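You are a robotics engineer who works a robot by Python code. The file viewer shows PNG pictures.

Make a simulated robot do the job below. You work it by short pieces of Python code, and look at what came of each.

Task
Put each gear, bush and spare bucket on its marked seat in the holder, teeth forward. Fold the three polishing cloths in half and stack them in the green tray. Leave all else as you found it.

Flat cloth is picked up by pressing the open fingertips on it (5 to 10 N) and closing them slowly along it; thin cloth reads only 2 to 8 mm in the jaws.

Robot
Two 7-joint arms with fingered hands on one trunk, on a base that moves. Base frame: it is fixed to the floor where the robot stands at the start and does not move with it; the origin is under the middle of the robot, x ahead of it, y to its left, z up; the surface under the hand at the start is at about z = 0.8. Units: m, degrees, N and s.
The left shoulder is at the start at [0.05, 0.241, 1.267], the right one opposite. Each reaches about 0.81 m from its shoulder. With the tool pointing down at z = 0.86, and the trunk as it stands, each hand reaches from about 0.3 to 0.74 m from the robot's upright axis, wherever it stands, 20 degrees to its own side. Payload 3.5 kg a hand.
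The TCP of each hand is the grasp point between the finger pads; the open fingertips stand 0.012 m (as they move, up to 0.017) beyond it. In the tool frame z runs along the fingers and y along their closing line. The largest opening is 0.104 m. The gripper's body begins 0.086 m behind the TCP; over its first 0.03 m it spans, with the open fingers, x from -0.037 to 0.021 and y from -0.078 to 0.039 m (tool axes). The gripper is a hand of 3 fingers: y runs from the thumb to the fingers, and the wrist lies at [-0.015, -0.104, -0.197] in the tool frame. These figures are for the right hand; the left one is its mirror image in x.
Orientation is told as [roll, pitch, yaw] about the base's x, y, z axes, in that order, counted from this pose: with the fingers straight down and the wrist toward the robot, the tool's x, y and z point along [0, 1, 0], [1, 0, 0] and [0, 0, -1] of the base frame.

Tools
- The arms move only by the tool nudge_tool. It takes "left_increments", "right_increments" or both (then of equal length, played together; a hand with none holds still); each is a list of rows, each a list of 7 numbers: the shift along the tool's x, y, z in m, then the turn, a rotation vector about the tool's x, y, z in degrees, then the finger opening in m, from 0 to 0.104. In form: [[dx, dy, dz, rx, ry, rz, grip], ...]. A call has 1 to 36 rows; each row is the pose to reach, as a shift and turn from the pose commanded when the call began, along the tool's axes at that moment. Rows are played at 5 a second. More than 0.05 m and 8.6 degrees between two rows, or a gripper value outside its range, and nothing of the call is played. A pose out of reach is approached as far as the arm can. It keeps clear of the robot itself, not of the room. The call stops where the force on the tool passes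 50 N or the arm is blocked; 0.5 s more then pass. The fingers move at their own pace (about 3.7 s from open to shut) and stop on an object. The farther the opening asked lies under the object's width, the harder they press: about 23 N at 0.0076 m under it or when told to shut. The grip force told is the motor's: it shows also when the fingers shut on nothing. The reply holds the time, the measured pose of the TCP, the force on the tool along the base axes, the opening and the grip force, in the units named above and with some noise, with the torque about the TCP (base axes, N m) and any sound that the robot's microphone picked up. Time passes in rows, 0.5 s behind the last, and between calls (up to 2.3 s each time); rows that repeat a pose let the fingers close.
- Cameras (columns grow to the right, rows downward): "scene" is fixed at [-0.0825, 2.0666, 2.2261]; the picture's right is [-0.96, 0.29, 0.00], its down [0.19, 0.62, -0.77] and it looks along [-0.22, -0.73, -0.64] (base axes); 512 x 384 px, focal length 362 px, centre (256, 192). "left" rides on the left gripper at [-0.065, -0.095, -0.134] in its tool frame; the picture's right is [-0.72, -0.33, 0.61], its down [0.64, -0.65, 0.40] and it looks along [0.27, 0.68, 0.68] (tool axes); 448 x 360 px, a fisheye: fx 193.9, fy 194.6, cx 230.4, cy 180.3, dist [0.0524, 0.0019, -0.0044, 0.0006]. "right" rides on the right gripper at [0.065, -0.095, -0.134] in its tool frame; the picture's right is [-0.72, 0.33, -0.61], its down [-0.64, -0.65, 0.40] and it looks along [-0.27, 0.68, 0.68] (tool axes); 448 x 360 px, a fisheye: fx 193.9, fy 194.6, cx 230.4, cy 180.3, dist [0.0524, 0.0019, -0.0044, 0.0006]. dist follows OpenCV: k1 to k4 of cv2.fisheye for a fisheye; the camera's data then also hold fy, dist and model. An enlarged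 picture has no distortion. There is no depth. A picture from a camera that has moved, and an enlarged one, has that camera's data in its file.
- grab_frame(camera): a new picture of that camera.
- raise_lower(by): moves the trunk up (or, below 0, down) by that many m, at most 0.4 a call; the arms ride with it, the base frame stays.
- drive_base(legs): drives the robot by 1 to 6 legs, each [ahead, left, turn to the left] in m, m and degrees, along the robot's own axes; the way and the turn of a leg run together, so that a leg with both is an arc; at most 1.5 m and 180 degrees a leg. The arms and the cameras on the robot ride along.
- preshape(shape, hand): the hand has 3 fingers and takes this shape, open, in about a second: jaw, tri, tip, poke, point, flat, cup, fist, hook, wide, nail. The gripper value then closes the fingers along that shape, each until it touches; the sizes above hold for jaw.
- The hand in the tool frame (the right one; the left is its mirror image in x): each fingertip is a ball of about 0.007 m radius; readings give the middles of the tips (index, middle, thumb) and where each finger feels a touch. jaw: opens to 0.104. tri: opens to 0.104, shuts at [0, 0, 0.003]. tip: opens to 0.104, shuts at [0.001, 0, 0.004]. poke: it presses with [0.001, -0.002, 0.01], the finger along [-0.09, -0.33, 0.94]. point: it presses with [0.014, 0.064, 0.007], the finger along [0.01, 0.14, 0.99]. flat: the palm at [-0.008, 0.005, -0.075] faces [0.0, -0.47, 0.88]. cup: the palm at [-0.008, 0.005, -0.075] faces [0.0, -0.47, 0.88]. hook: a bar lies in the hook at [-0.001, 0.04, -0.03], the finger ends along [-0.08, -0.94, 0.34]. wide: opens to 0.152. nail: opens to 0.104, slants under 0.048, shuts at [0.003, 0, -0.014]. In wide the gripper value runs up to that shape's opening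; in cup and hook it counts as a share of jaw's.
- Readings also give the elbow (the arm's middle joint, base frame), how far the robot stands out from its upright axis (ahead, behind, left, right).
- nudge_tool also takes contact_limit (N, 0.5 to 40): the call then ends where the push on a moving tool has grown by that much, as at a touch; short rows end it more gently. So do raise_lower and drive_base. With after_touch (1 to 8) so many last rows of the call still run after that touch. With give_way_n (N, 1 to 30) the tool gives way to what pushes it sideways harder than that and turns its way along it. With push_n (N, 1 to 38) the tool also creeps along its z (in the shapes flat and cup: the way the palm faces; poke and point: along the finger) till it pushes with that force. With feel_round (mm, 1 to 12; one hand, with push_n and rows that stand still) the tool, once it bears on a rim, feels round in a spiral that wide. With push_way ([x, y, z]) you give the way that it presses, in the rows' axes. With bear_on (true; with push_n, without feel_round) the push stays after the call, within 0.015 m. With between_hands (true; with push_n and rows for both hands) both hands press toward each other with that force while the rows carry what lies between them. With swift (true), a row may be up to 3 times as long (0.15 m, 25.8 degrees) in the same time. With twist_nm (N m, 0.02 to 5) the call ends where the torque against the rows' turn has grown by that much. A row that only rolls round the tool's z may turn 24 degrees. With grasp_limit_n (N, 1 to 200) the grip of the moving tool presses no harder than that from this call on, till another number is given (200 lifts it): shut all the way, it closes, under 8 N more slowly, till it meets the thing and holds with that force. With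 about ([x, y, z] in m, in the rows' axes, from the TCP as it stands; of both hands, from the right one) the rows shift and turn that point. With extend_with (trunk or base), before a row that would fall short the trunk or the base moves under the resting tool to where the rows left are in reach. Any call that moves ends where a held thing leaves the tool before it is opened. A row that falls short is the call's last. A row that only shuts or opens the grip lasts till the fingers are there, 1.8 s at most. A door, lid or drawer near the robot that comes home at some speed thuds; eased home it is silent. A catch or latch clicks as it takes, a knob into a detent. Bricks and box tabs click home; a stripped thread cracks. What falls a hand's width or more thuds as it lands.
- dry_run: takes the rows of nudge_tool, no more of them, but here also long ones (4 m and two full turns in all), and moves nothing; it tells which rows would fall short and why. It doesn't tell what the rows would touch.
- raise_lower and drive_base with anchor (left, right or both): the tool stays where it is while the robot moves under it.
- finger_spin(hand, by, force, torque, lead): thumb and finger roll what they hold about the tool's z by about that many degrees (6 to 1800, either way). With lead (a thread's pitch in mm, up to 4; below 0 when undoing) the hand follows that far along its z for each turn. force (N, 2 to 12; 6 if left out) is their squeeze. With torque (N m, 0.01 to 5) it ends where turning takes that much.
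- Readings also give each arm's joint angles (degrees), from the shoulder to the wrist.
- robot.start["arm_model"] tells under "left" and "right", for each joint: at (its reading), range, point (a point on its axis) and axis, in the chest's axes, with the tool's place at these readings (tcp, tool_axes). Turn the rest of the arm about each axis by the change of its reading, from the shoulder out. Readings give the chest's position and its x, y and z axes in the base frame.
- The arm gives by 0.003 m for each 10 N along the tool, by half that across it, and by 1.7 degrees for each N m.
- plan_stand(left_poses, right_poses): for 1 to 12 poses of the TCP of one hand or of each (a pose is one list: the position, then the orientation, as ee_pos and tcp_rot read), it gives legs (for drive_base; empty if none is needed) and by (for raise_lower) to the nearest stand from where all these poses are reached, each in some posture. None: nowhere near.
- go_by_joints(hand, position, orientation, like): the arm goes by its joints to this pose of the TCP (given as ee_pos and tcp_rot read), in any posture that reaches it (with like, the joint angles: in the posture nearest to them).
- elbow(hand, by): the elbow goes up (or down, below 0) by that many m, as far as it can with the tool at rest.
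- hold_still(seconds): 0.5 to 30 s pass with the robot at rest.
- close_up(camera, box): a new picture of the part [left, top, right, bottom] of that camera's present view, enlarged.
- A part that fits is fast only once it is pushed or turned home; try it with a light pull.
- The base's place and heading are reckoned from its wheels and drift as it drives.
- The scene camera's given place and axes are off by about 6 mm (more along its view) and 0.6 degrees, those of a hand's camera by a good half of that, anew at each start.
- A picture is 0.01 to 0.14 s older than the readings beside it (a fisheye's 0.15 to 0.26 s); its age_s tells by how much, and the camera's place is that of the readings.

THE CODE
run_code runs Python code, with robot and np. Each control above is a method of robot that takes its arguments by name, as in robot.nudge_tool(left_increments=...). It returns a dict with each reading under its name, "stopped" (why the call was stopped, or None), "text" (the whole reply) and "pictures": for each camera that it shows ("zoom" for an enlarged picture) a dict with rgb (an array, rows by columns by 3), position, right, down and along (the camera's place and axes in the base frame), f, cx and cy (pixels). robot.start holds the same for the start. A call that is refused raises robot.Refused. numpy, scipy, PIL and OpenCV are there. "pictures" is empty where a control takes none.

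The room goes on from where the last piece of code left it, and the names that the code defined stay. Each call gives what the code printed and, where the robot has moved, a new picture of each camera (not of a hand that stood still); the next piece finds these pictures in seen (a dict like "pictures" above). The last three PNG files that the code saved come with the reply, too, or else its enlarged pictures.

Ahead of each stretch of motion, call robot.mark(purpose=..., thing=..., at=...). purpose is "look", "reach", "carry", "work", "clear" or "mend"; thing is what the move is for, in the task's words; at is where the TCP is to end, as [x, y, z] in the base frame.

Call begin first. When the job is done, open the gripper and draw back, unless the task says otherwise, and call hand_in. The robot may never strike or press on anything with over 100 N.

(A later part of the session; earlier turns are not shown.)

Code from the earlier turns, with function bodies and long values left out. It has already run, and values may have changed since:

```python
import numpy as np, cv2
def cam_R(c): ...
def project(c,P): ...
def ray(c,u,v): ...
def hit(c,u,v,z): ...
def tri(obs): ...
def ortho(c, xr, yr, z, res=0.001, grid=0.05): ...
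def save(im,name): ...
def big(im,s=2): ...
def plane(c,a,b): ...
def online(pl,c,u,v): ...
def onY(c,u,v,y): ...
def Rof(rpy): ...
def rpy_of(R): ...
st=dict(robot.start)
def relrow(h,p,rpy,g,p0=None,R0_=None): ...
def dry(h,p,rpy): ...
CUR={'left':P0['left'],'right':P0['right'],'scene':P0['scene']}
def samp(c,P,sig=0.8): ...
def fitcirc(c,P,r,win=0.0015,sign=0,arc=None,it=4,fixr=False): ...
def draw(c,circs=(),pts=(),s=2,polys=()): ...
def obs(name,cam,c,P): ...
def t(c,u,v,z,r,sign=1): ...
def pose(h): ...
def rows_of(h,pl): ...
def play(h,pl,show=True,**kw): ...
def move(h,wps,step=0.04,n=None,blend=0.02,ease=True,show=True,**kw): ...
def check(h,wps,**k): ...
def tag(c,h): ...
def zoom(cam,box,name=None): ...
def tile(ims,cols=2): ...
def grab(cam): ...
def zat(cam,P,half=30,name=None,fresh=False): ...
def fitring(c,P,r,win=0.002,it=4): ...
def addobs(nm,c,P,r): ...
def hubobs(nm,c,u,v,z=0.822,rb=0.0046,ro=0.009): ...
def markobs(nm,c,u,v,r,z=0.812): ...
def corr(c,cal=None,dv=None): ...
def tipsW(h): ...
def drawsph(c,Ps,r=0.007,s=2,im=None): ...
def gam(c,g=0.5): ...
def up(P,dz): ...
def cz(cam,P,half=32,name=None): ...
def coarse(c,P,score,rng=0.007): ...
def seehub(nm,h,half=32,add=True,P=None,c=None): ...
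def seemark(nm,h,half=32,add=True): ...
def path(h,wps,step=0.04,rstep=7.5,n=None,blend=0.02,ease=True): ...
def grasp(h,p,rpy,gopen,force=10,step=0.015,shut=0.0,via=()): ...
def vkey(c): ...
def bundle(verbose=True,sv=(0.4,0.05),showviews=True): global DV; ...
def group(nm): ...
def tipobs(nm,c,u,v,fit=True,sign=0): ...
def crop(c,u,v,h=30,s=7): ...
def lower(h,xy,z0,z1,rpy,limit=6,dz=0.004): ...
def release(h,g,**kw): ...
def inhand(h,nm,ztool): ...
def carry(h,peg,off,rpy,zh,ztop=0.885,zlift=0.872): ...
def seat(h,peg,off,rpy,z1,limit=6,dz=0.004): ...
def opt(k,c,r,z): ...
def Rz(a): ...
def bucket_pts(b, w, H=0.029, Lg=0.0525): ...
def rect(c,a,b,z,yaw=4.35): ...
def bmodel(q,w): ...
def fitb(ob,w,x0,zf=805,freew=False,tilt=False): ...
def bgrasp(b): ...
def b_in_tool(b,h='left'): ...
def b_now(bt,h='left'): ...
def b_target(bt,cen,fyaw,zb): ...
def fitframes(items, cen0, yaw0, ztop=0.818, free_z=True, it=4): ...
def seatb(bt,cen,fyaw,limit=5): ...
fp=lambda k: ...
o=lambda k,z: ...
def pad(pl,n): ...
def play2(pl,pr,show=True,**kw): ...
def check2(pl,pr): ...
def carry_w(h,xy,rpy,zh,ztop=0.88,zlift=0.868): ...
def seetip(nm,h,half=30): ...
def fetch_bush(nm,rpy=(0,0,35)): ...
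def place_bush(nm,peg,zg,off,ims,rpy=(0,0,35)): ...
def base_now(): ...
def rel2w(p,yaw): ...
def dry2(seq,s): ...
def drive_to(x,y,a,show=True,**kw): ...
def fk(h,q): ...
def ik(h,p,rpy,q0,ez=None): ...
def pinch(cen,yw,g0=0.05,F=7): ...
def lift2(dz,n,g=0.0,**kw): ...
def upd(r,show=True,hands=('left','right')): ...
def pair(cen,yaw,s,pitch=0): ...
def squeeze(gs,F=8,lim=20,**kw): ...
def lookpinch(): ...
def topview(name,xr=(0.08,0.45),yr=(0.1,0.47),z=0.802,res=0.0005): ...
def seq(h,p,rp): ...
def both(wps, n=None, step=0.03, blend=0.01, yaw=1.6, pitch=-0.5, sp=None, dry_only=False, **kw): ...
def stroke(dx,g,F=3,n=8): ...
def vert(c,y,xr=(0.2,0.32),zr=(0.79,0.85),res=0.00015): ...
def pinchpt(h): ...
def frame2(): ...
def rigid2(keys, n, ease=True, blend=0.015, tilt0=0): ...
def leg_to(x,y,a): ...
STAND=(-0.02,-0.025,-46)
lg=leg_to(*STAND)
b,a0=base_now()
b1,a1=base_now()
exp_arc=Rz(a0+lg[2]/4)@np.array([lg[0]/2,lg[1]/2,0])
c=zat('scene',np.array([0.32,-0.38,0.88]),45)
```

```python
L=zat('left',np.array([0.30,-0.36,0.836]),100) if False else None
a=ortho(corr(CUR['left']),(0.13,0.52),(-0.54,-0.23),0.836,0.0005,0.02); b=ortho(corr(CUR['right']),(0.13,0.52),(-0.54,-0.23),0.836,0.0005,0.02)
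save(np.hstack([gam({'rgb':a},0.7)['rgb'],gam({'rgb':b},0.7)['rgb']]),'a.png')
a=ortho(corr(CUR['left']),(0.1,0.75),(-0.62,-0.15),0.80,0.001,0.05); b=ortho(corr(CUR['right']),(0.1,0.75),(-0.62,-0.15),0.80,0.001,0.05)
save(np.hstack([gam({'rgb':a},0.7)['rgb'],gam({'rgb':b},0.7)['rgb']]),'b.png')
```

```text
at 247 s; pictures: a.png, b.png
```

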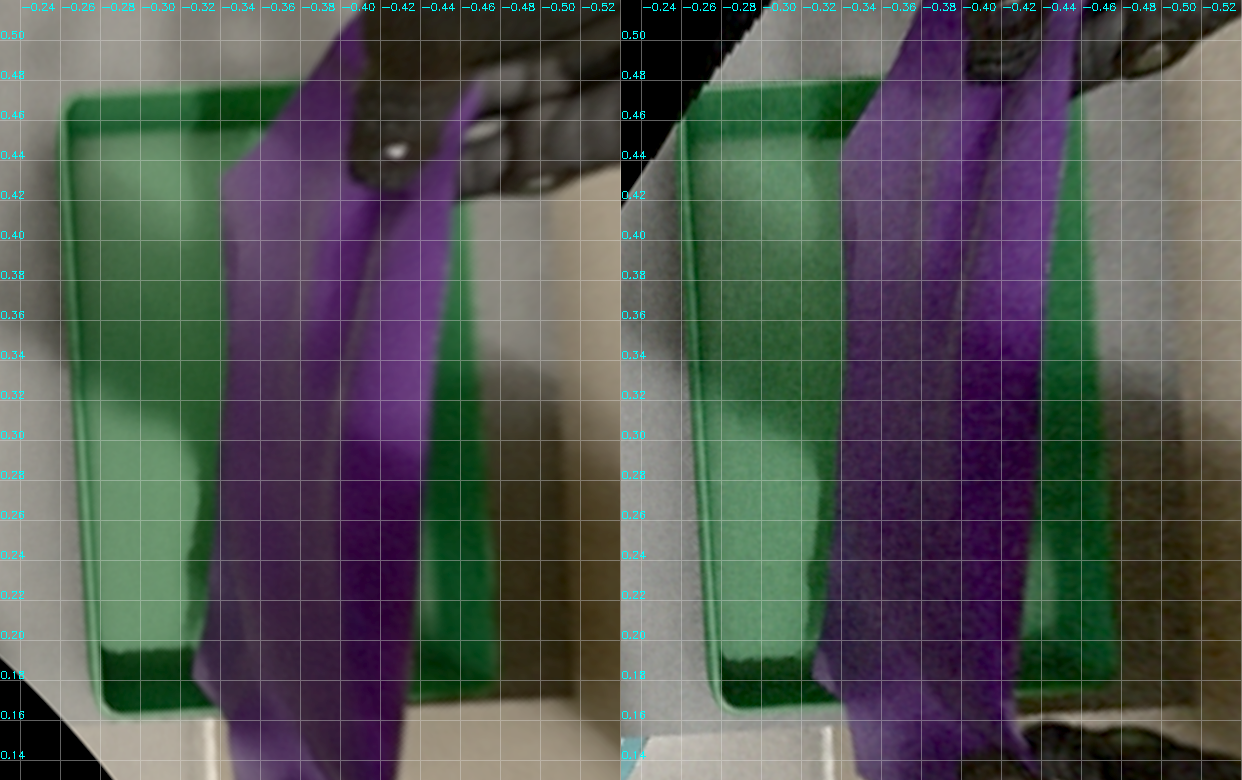

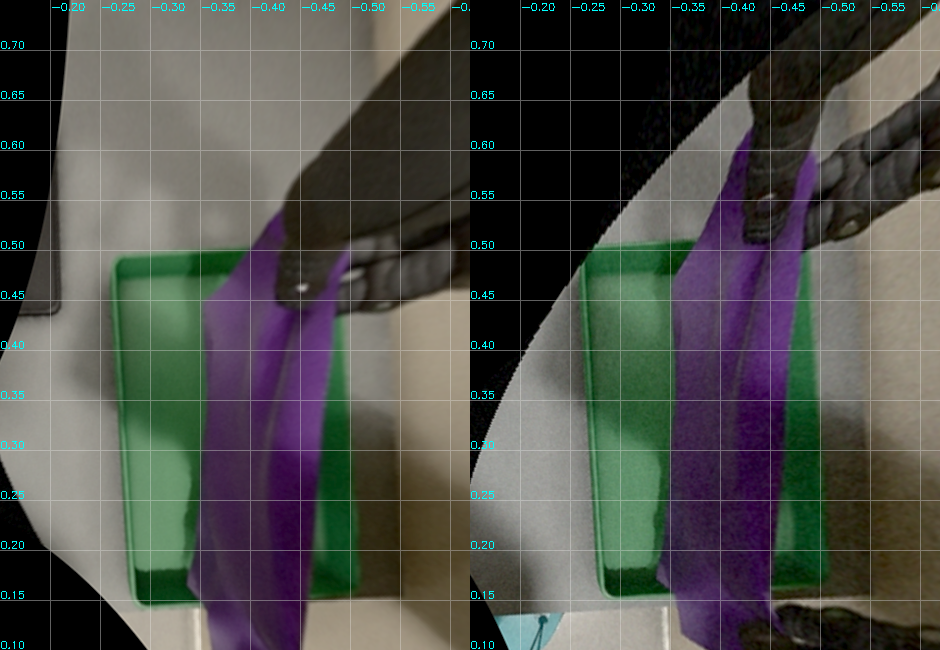

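```python
TRAY=np.array([0.323,-0.368]); TYAW=3.5
def tp(v,z,u=0.0): return np.r_[TRAY,z]+Rz(TYAW)@np.array([u,v,0])
LY=TYAW-90
keys1=[(tp(0.068,0.972),LY,0,0.0),(tp(0.073,0.945),LY,0,0.0)]
keys2=[(tp(0.073,0.936),LY,0,0.0),(tp(0.040,0.917),LY,0,0.0),(tp(-0.045,0.845),LY,0,0.0),(tp(-0.062,0.828),LY,0,0.0)]
pl,pr=rigid2(keys1+keys2,26,blend=0.008)
for l in check2(pl,pr): print(l)
print(pl[-1][0],pr[-1][0],rpy_of(pl[-1][1]))
```

```text
every row is in reach
[ 0.41404494 -0.42279902  0.82724533] [ 0.24111217 -0.44500686  0.82884533] [  0.1         -0.4        -82.38181377]
at 247 s; pictures: scene
```

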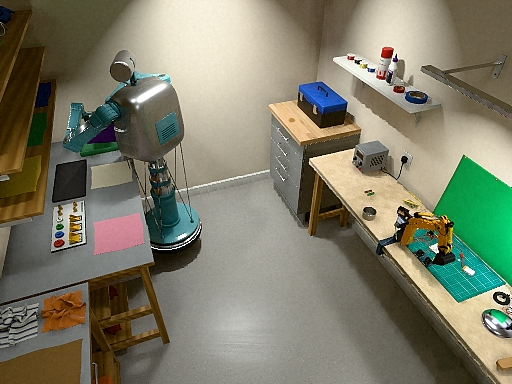

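```python
robot.mark(purpose="carry",thing="purple polishing cloth",at=[0.414,-0.423,0.828])
pl,pr=rigid2([(tp(0.068,0.972),LY,0,0.0),(tp(0.073,0.938),LY,0,0.0)],9,blend=0.012)
r=play2(pl,pr)
print(st['left_elbow'],st['right_elbow'],frame2())
grab('scene');grab('left');grab('right')
save(tile([big(gam(CUR['left'],0.7)['rgb']),big(gam(CUR['right'],0.7)['rgb'])]),'b.png')
c=zat('scene',np.array([0.32,-0.33,0.86]),36); save(big(gam(c,0.7)['rgb']),'c.png')
a=ortho(corr(CUR['left']),(0.13,0.52),(-0.54,-0.23),0.806,0.0005,0.02); b=ortho(corr(CUR['right']),(0.13,0.52),(-0.54,-0.23),0.806,0.0005,0.02)
save(np.hstack([gam({'rgb':a},0.7)['rgb'],gam({'rgb':b},0.7)['rgb']]),'a.png')
```

```text
t 249.5 stopped: None
  left [ 0.4055 -0.2883  0.937 ] [  0.1  -0.6 -82.4] F [0.0, -0.9, 0.6] w 0.008 gf 10.2
  right [ 0.2329 -0.31    0.9393] [ -0.2  -0.8 -82.4] F [0.7, 0.1, 0.6] w 0.0003 gf 9.9
   left joints allow a turn about the tool's z of: [180.0, -50.0] | right joints allow a turn about the tool's z of: [40.0, -360.0]
[0.421, 0.092, 1.074] [0.057, -0.428, 1.221] (array([ 0.31839926, -0.29513352,  0.93809254]), np.float64(-86.65712820887114))
at 250 s; pictures: scene, right, left, b.png, c.png, a.png
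```

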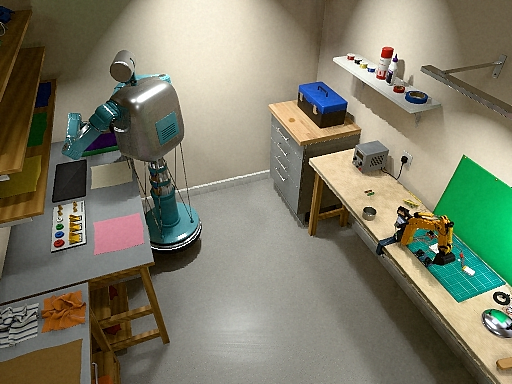

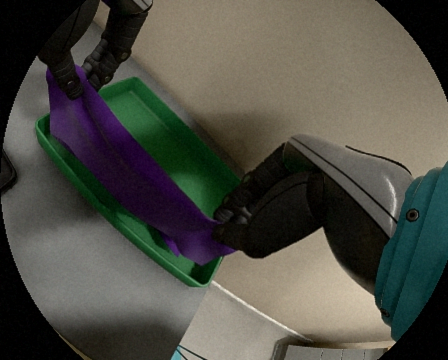

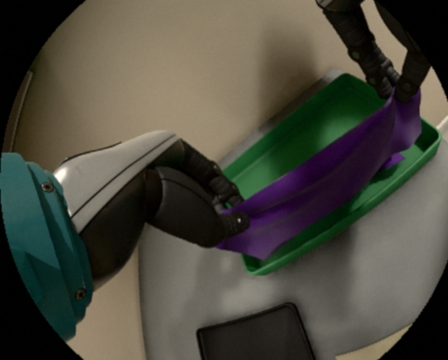

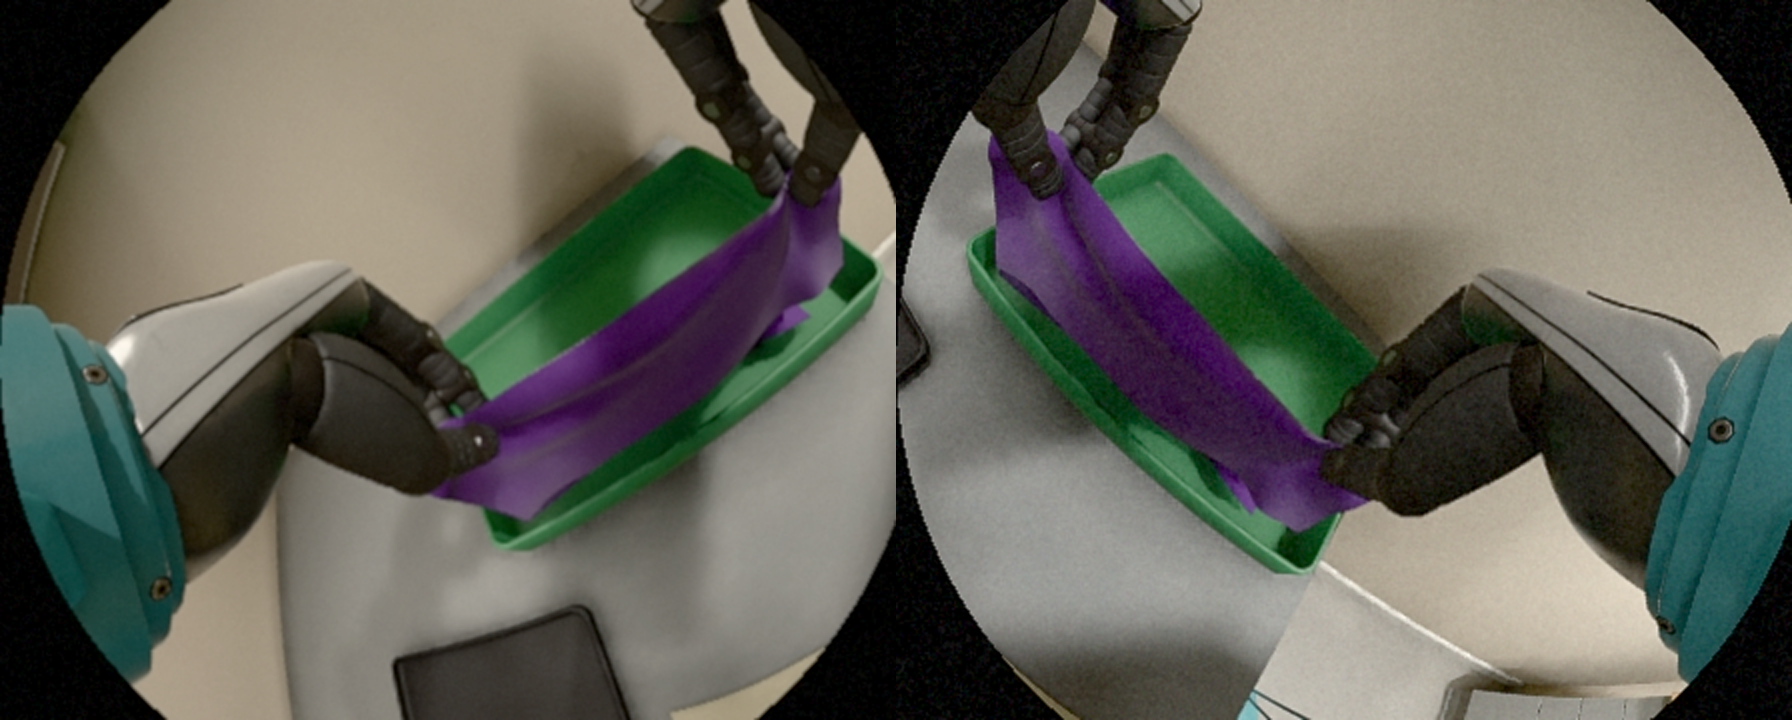

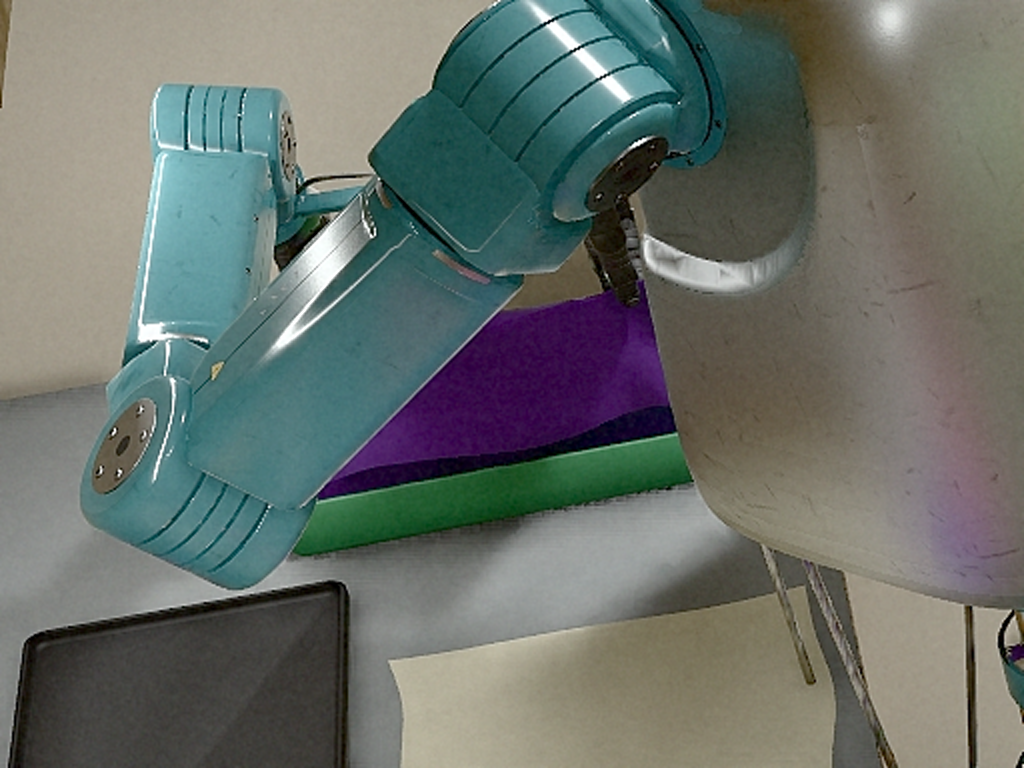

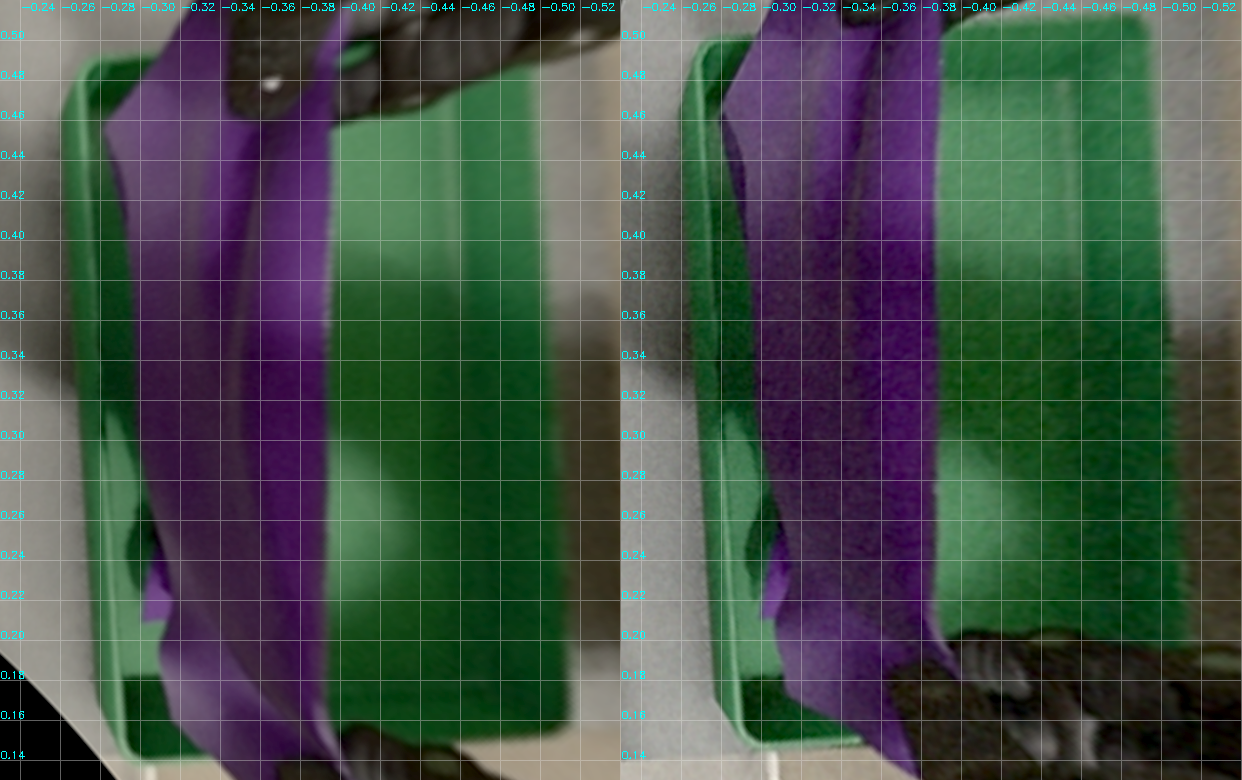

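```python
robot.mark(purpose="carry",thing="purple polishing cloth",at=[0.414,-0.421,0.828])
keys2=[(tp(0.040,0.922),LY,0,0.0),(tp(-0.042,0.848),LY,0,0.0),(tp(-0.061,0.826),LY,0,0.0)]
pl,pr=rigid2(keys2,18,blend=0.01)
r=play2(pl,pr)
print(st['left_elbow'],st['right_elbow'],frame2())
def looktray(z=0.808):
    grab('scene');grab('left');grab('right')
    save(tile([big(gam(CUR['left'],0.7)['rgb']),big(gam(CUR['right'],0.7)['rgb'])]),'b.png')
    c=zat('scene',np.r_[TRAY,0.83],36); save(big(gam(c,0.7)['rgb']),'c.png')
    xr=(TRAY[0]-0.19,TRAY[0]+0.19); yr=(TRAY[1]-0.15,TRAY[1]+0.15)
    a=ortho(corr(CUR['left']),xr,yr,z,0.0005,0.02); b=ortho(corr(CUR['right']),xr,yr,z,0.0005,0.02)
    save(np.hstack([gam({'rgb':a},0.7)['rgb'],gam({'rgb':b},0.7)['rgb']]),'a.png')
looktray()
```

```text
t 254.0 stopped: None
  left [ 0.4143 -0.4215  0.8251] [  0.1  -0.5 -82.5] F [0.0, -0.3, 0.5] w 0.008 gf 9.6
  right [ 0.2416 -0.4436  0.8269] [ -0.2  -0.8 -82.3] F [0.4, 0.2, 0.0] w 0.0003 gf 10.0
   left joints allow a turn about the tool's z of: [30.0, -80.0] | right joints allow a turn about the tool's z of: [80.0, -170.0]
[0.361, -0.044, 1.068] [0.006, -0.457, 1.17] (array([ 0.32713931, -0.42853657,  0.82594097]), np.float64(-86.52875972100746))
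at 254 s; pictures: scene, right, left, b.png, c.png, a.png
```

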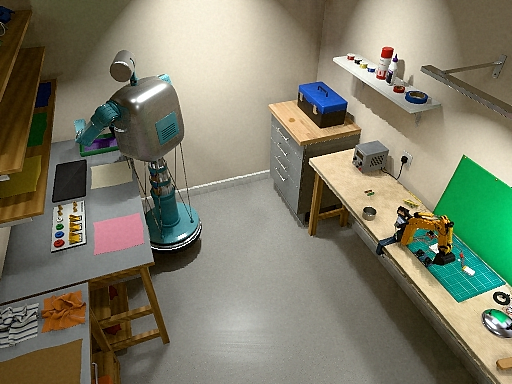

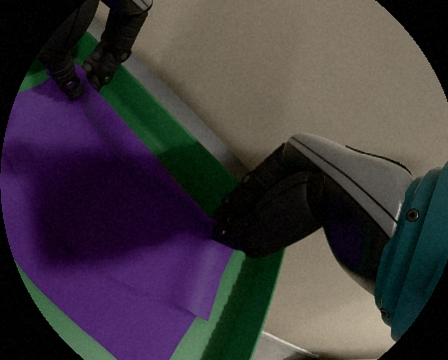

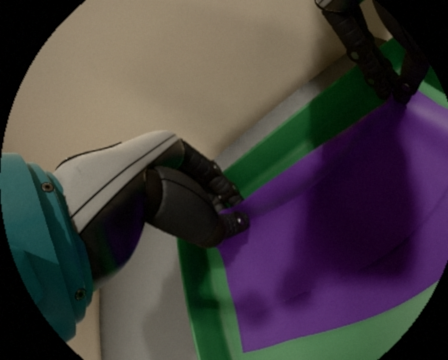

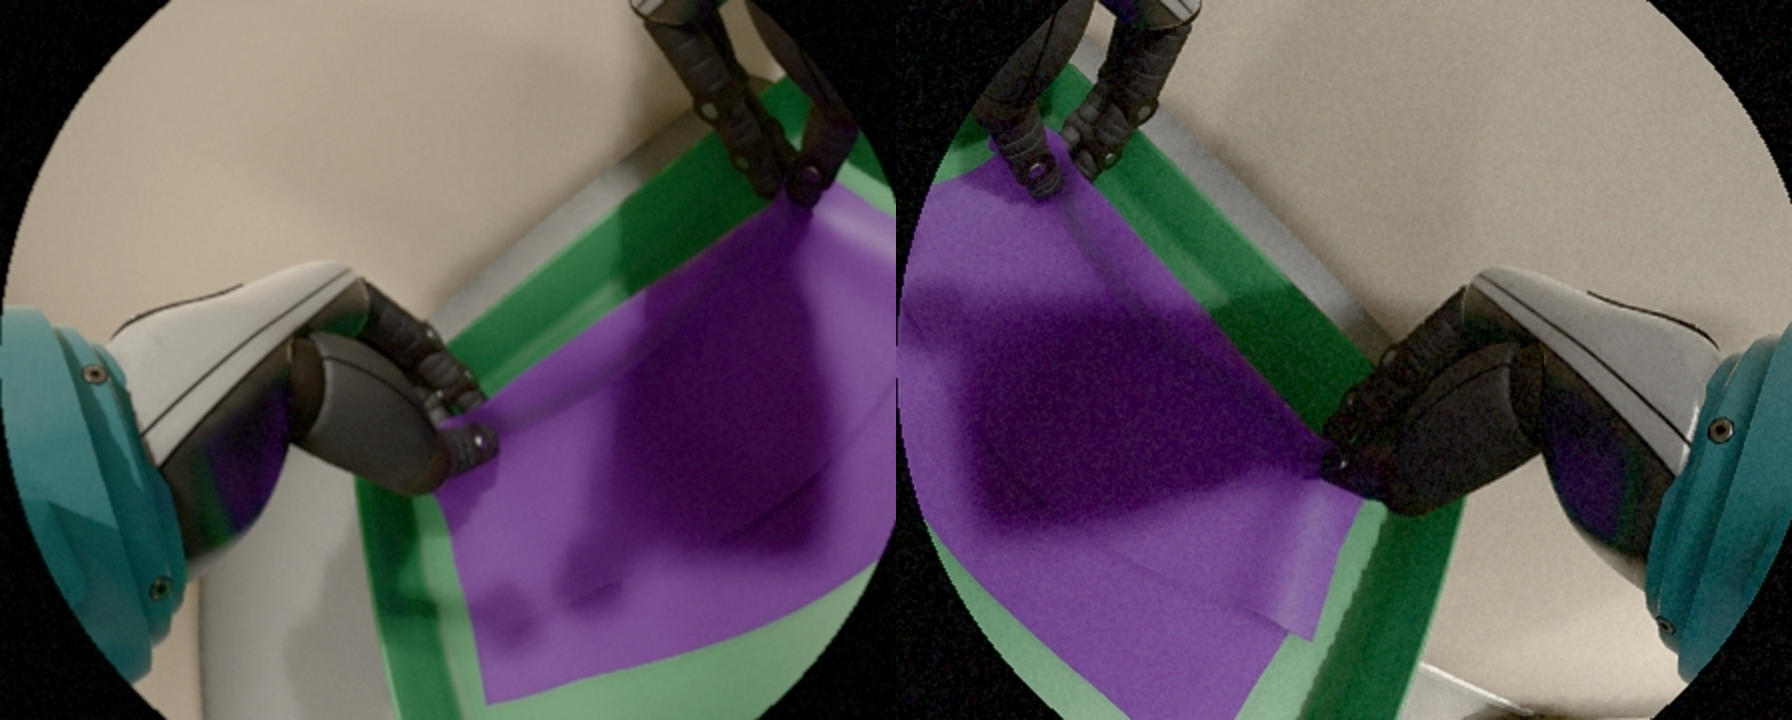

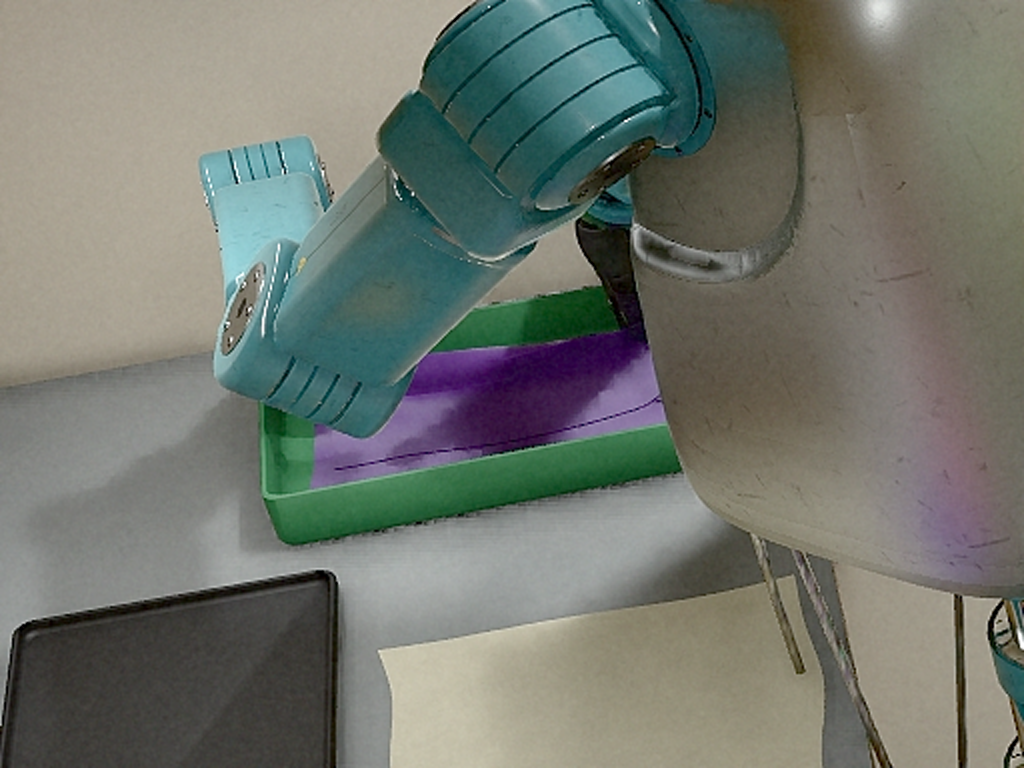

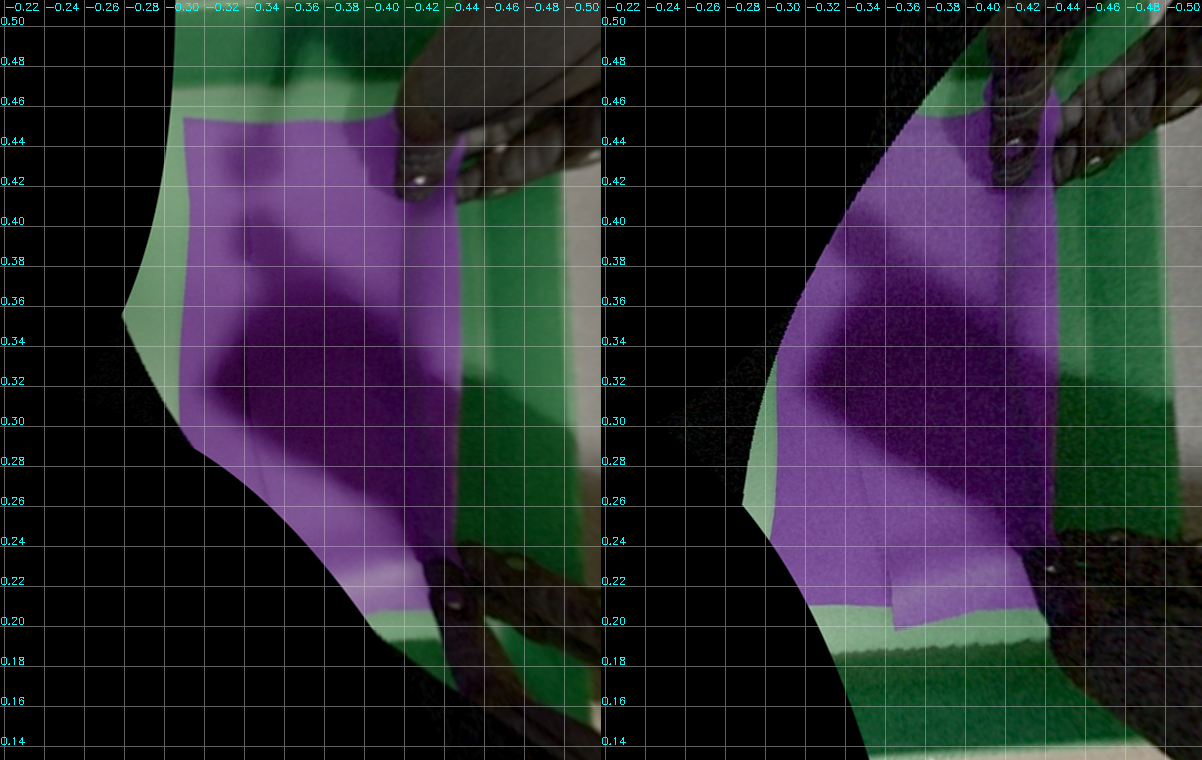

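```python
a=zat('left',np.array([0.41,-0.36,0.81]),70); b=zat('right',np.array([0.24,-0.37,0.81]),70)
def stretch(im,lo=1,hi=99):
    g=im.astype(float).mean(2); g=np.log(g+4); l,h=np.percentile(g,[lo,hi]); g=np.clip((g-l)/(h-l),0,1)*255; return np.repeat(g[...,None],3,2).astype(np.uint8)
xr=(0.17,0.48);yr=(-0.47,-0.27)
A=ortho(corr(a),xr,yr,0.81,0.0004,0.02);B=ortho(corr(b),xr,yr,0.81,0.0004,0.02)
save(np.hstack([gam({'rgb':A},0.6)['rgb'],gam({'rgb':B},0.6)['rgb']]),'a.png')
save(tile([big(gam(a,0.6)['rgb']),big(gam(b,0.6)['rgb'])]),'b.png')
a2=zat('left',pose('right')[0],36); b2=zat('right',pose('left')[0],36)
save(tile([big(gam(a2,0.6)['rgb']),big(gam(b2,0.6)['rgb'])]),'c.png')
```

```text
at 254 s; pictures: a.png, b.png, c.png
```

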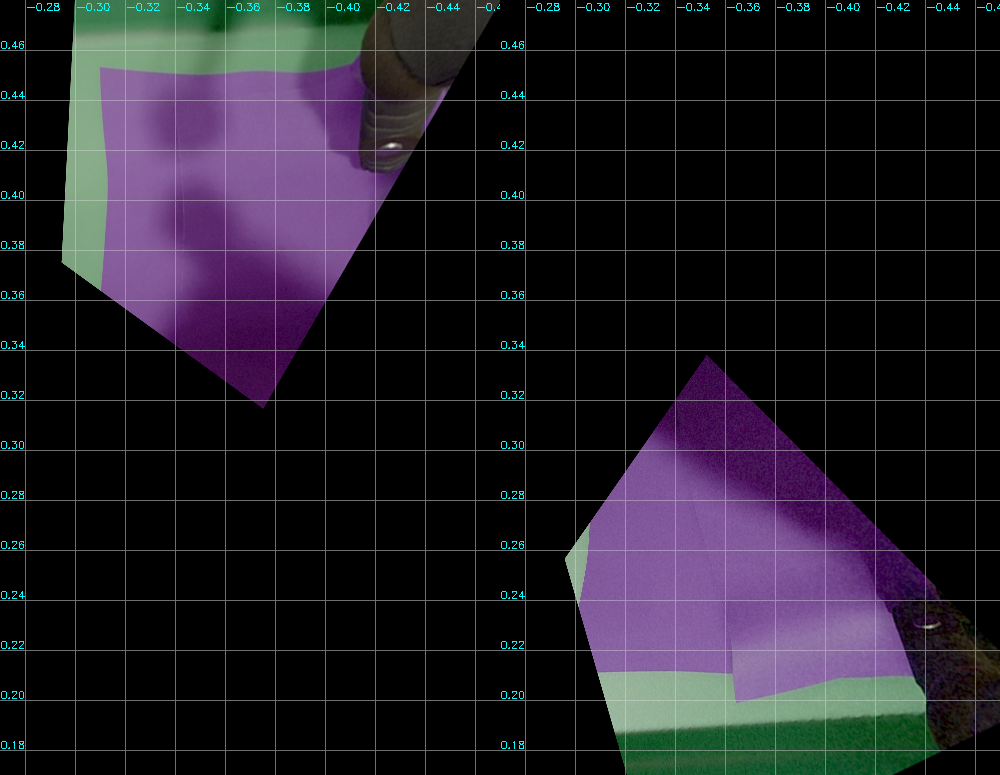

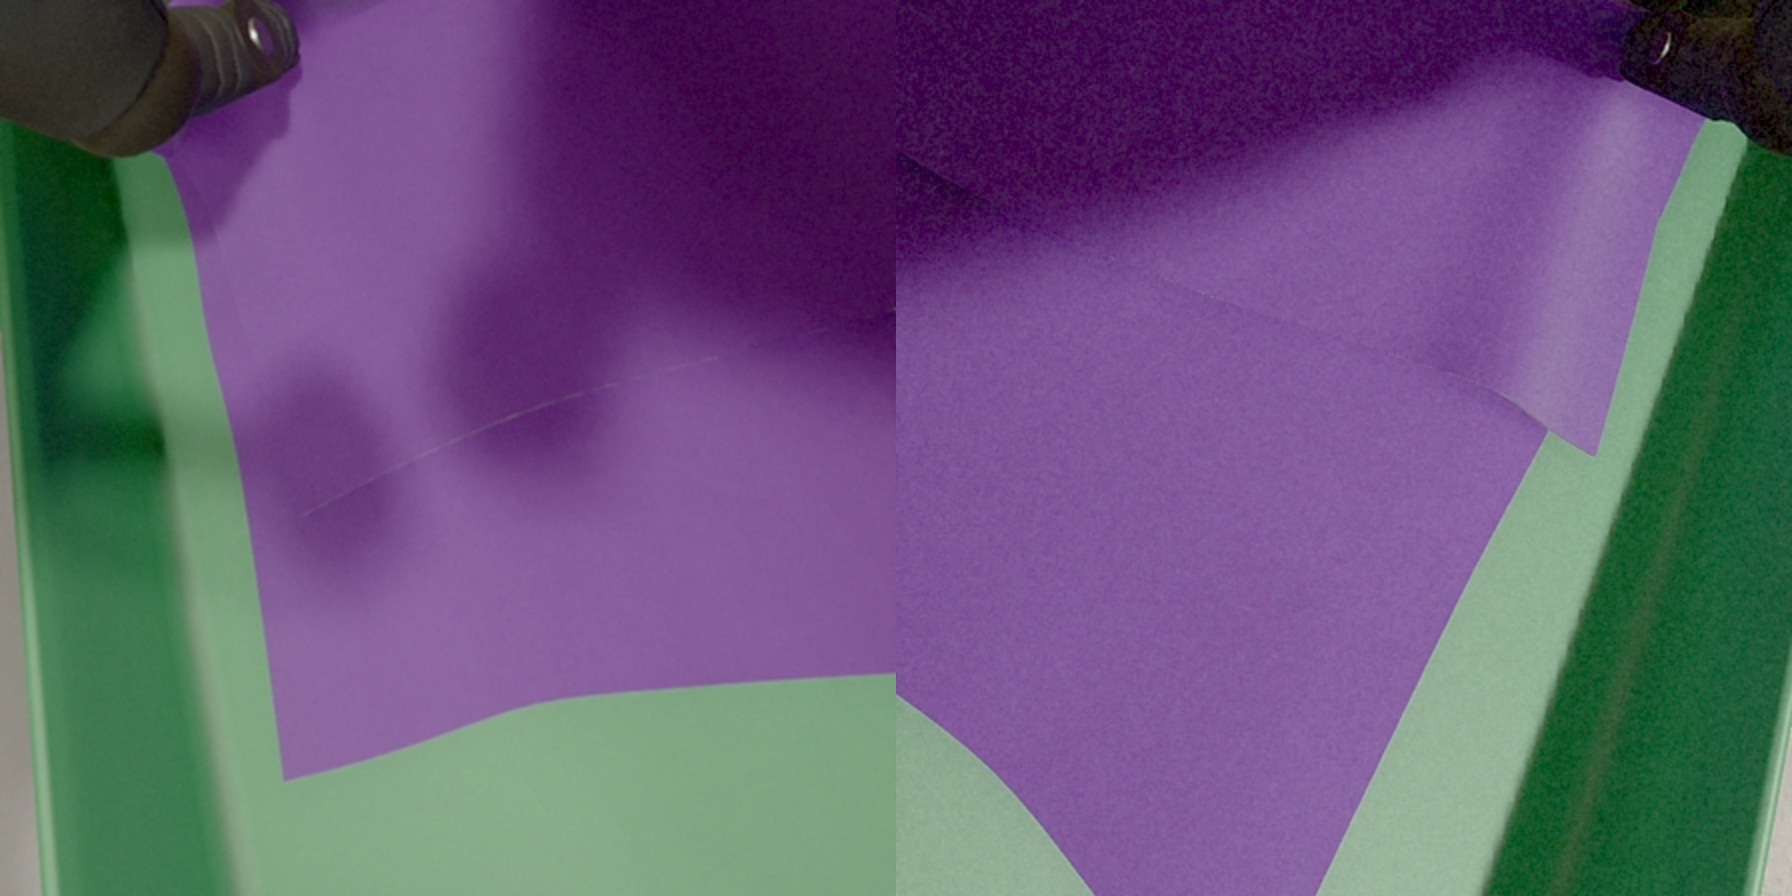

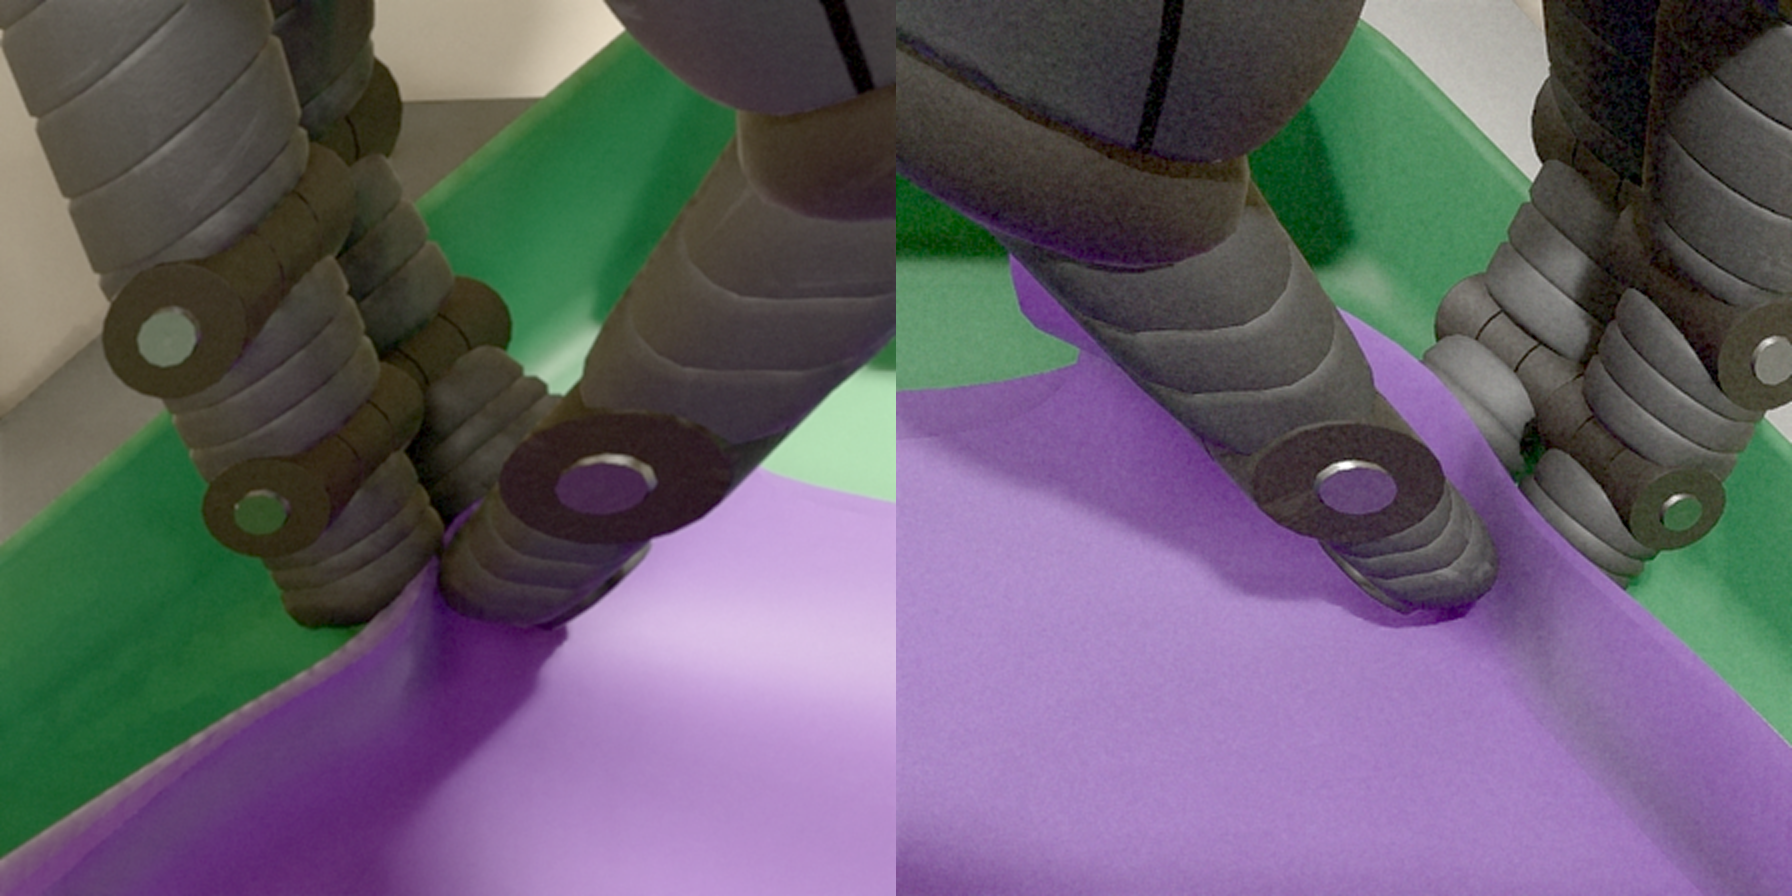

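```python
def pinchpath(h,pts,n,g=0.0,blend=0.008):
    # pts: (dx, y, z) of the pinch point; orientation stays
    p,R=pose(h); off=p-pinchpt(h); q=pinchpt(h)
    return path(h,[(np.array([q[0]+a,y,z])+np.r_[off[:2],0],None,g) for a,y,z in pts],n=n,blend=blend)
print(pinchpt('left'),pinchpt('right'))
robot.mark(purpose="mend",thing="purple polishing cloth",at=[0.41,-0.318,0.915])
pl=pinchpath('left',[(-0.001,-0.40,0.853),(-0.003,-0.338,0.912),(-0.004,-0.320,0.915)],12)
pr=pinchpath('right',[(-0.001,-0.412,0.851),(-0.003,-0.352,0.904),(-0.004,-0.331,0.906)],12)
r=play2(pl,pr)
looktray(0.81)
```

```text
[ 0.41522895 -0.42319315  0.82511693] [ 0.23904966 -0.43387998  0.826765  ]
t 256.6 stopped: None
  left [ 0.4099 -0.3186  0.9154] [  0.1  -0.6 -82.4] F [0.1, -0.5, 0.1] w 0.008 gf 9.7
  right [ 0.2374 -0.3417  0.9059] [ -0.2  -0.9 -82.4] F [0.5, -1.2, -0.1] w 0.0003 gf 9.6
   left joints allow a turn about the tool's z of: [110.0, -60.0] | right joints allow a turn about the tool's z of: [50.0, -120.0]
at 257 s; pictures: scene, right, left, b.png, c.png, a.png
```

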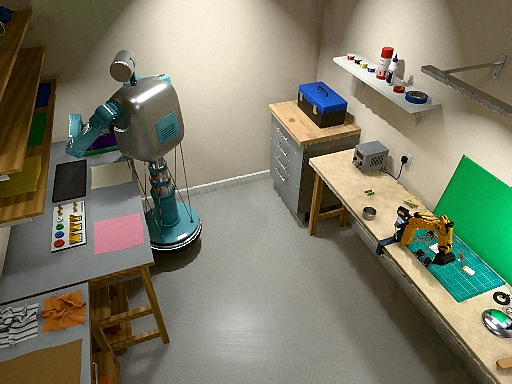

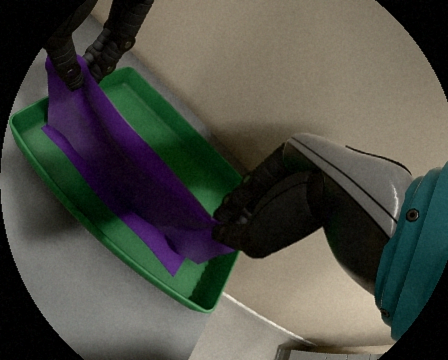

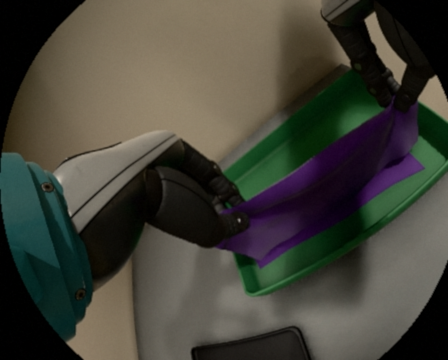

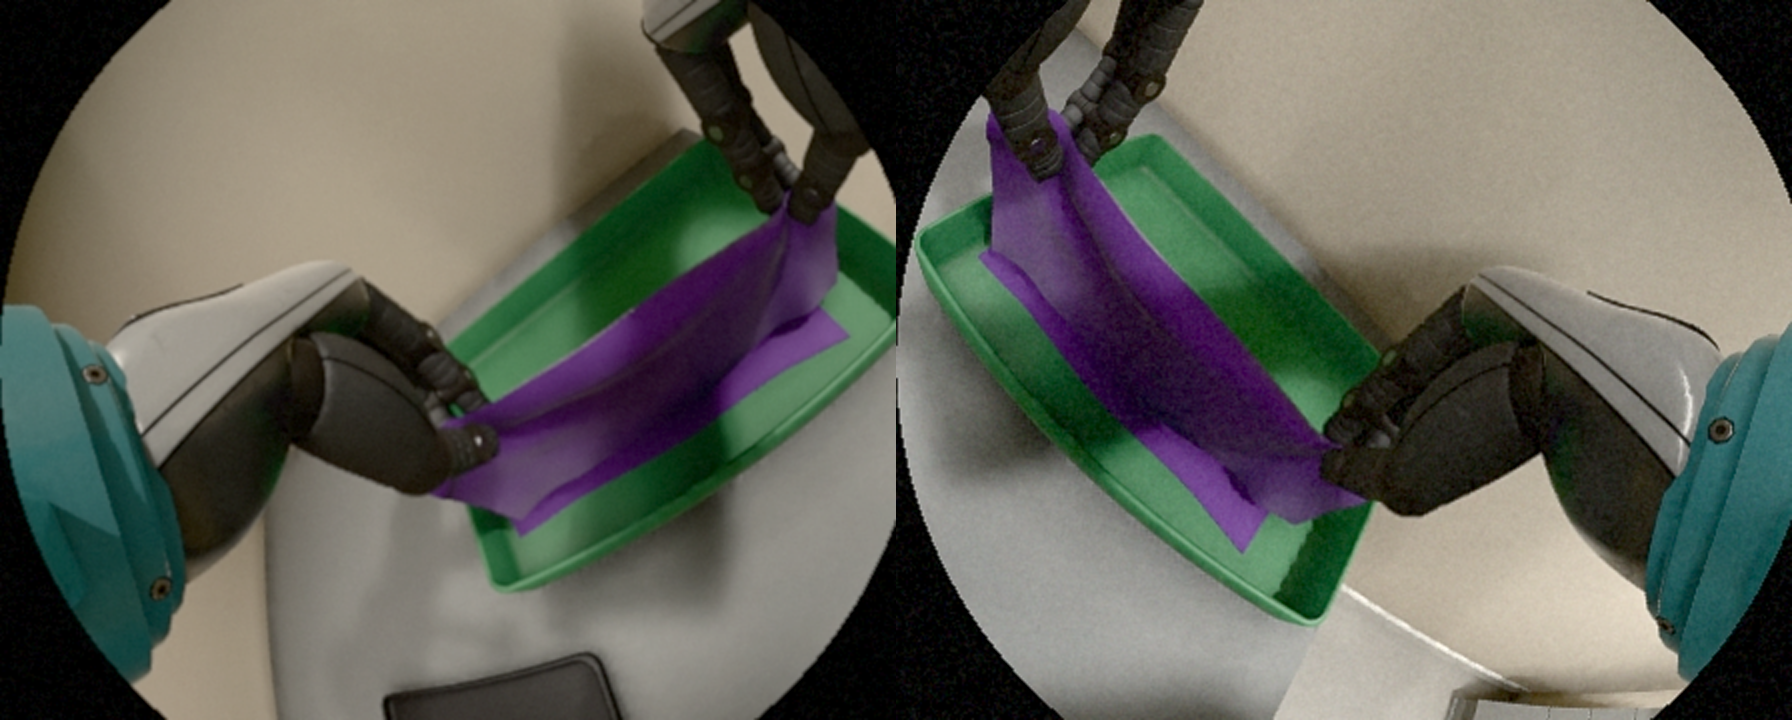

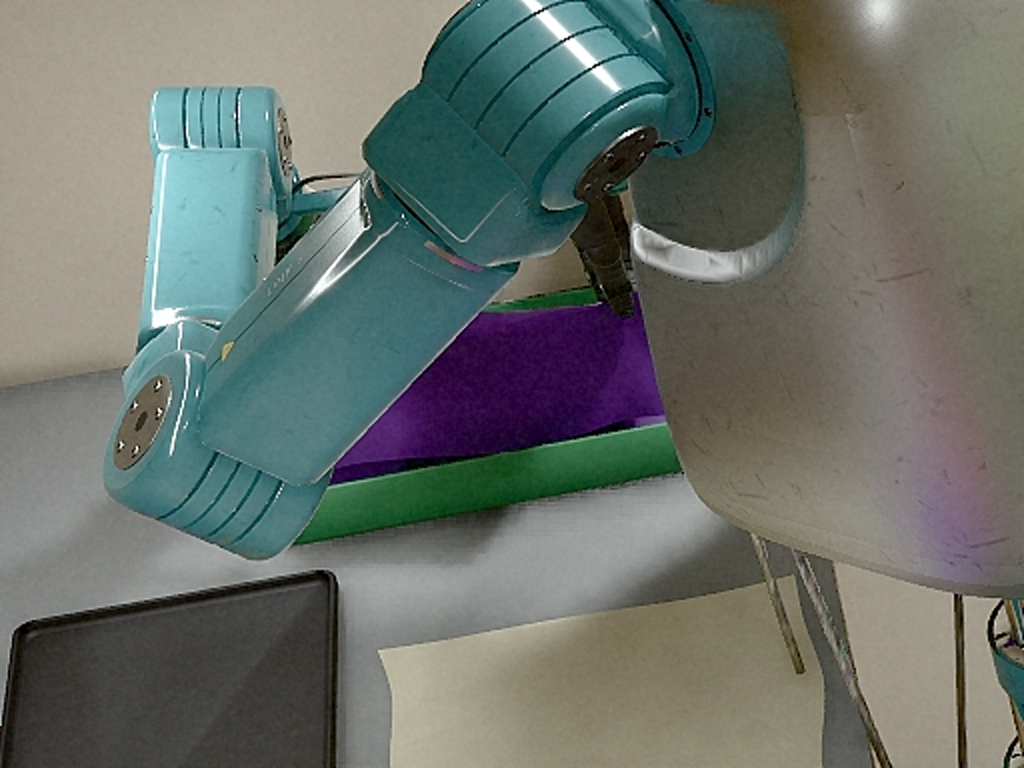

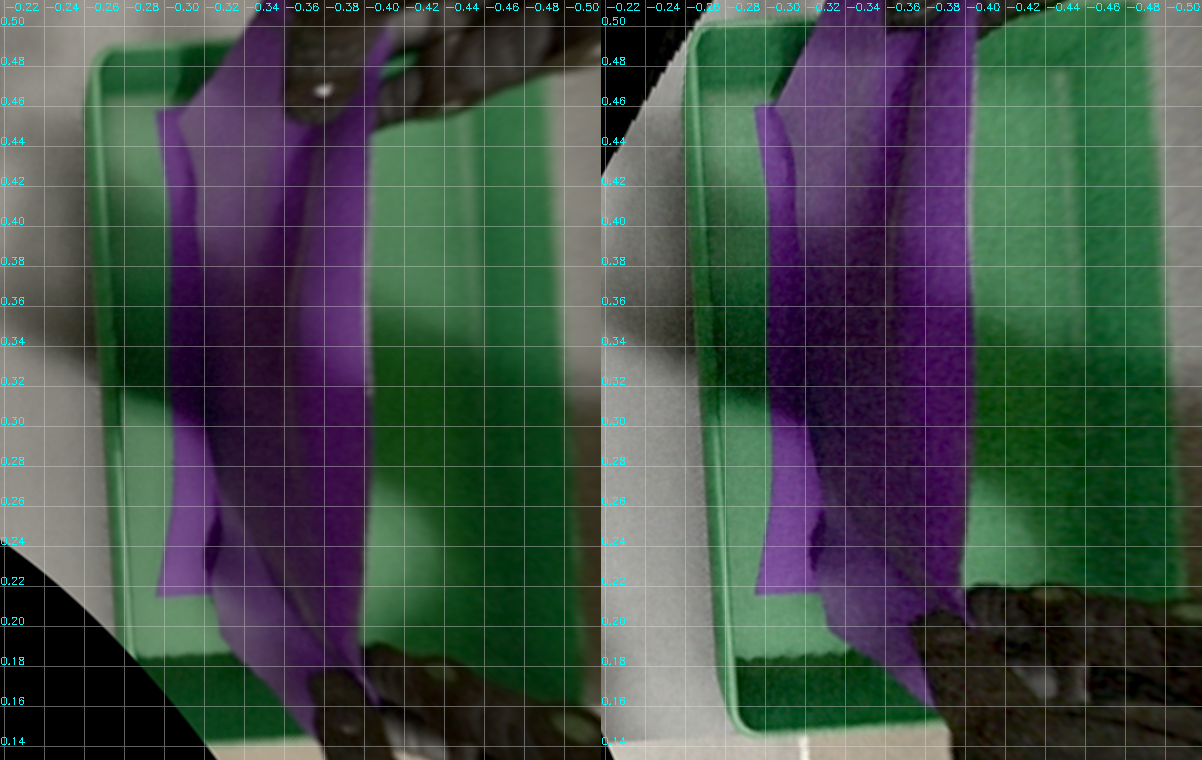

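```python
robot.mark(purpose="carry",thing="purple polishing cloth",at=[0.414,-0.397,0.826])
pl=pinchpath('left',[(0,-0.324,0.906),(0.001,-0.343,0.894),(0.002,-0.368,0.870),(0.003,-0.388,0.846),(0.004,-0.397,0.825)],16,blend=0.005)
pr=pinchpath('right',[(0,-0.333,0.893),(0.001,-0.352,0.880),(0.002,-0.375,0.859),(0.003,-0.393,0.840),(0.004,-0.400,0.826)],16,blend=0.005)
r=play2(pl,pr)
looktray(0.81)
```

```text
t 260.6 stopped: None
  left [ 0.4134 -0.3951  0.8244] [  0.1  -0.5 -82.5] F [-0.2, 0.4, 0.1] w 0.008 gf 9.6
  right [ 0.2414 -0.4093  0.8256] [ -0.2  -0.8 -82.4] F [0.2, -0.4, 0.6] w 0.0003 gf 9.3
   left joints allow a turn about the tool's z of: [50.0, -90.0] | right joints allow a turn about the tool's z of: [90.0, -190.0]
at 261 s; pictures: scene, right, left, b.png, c.png, a.png
```

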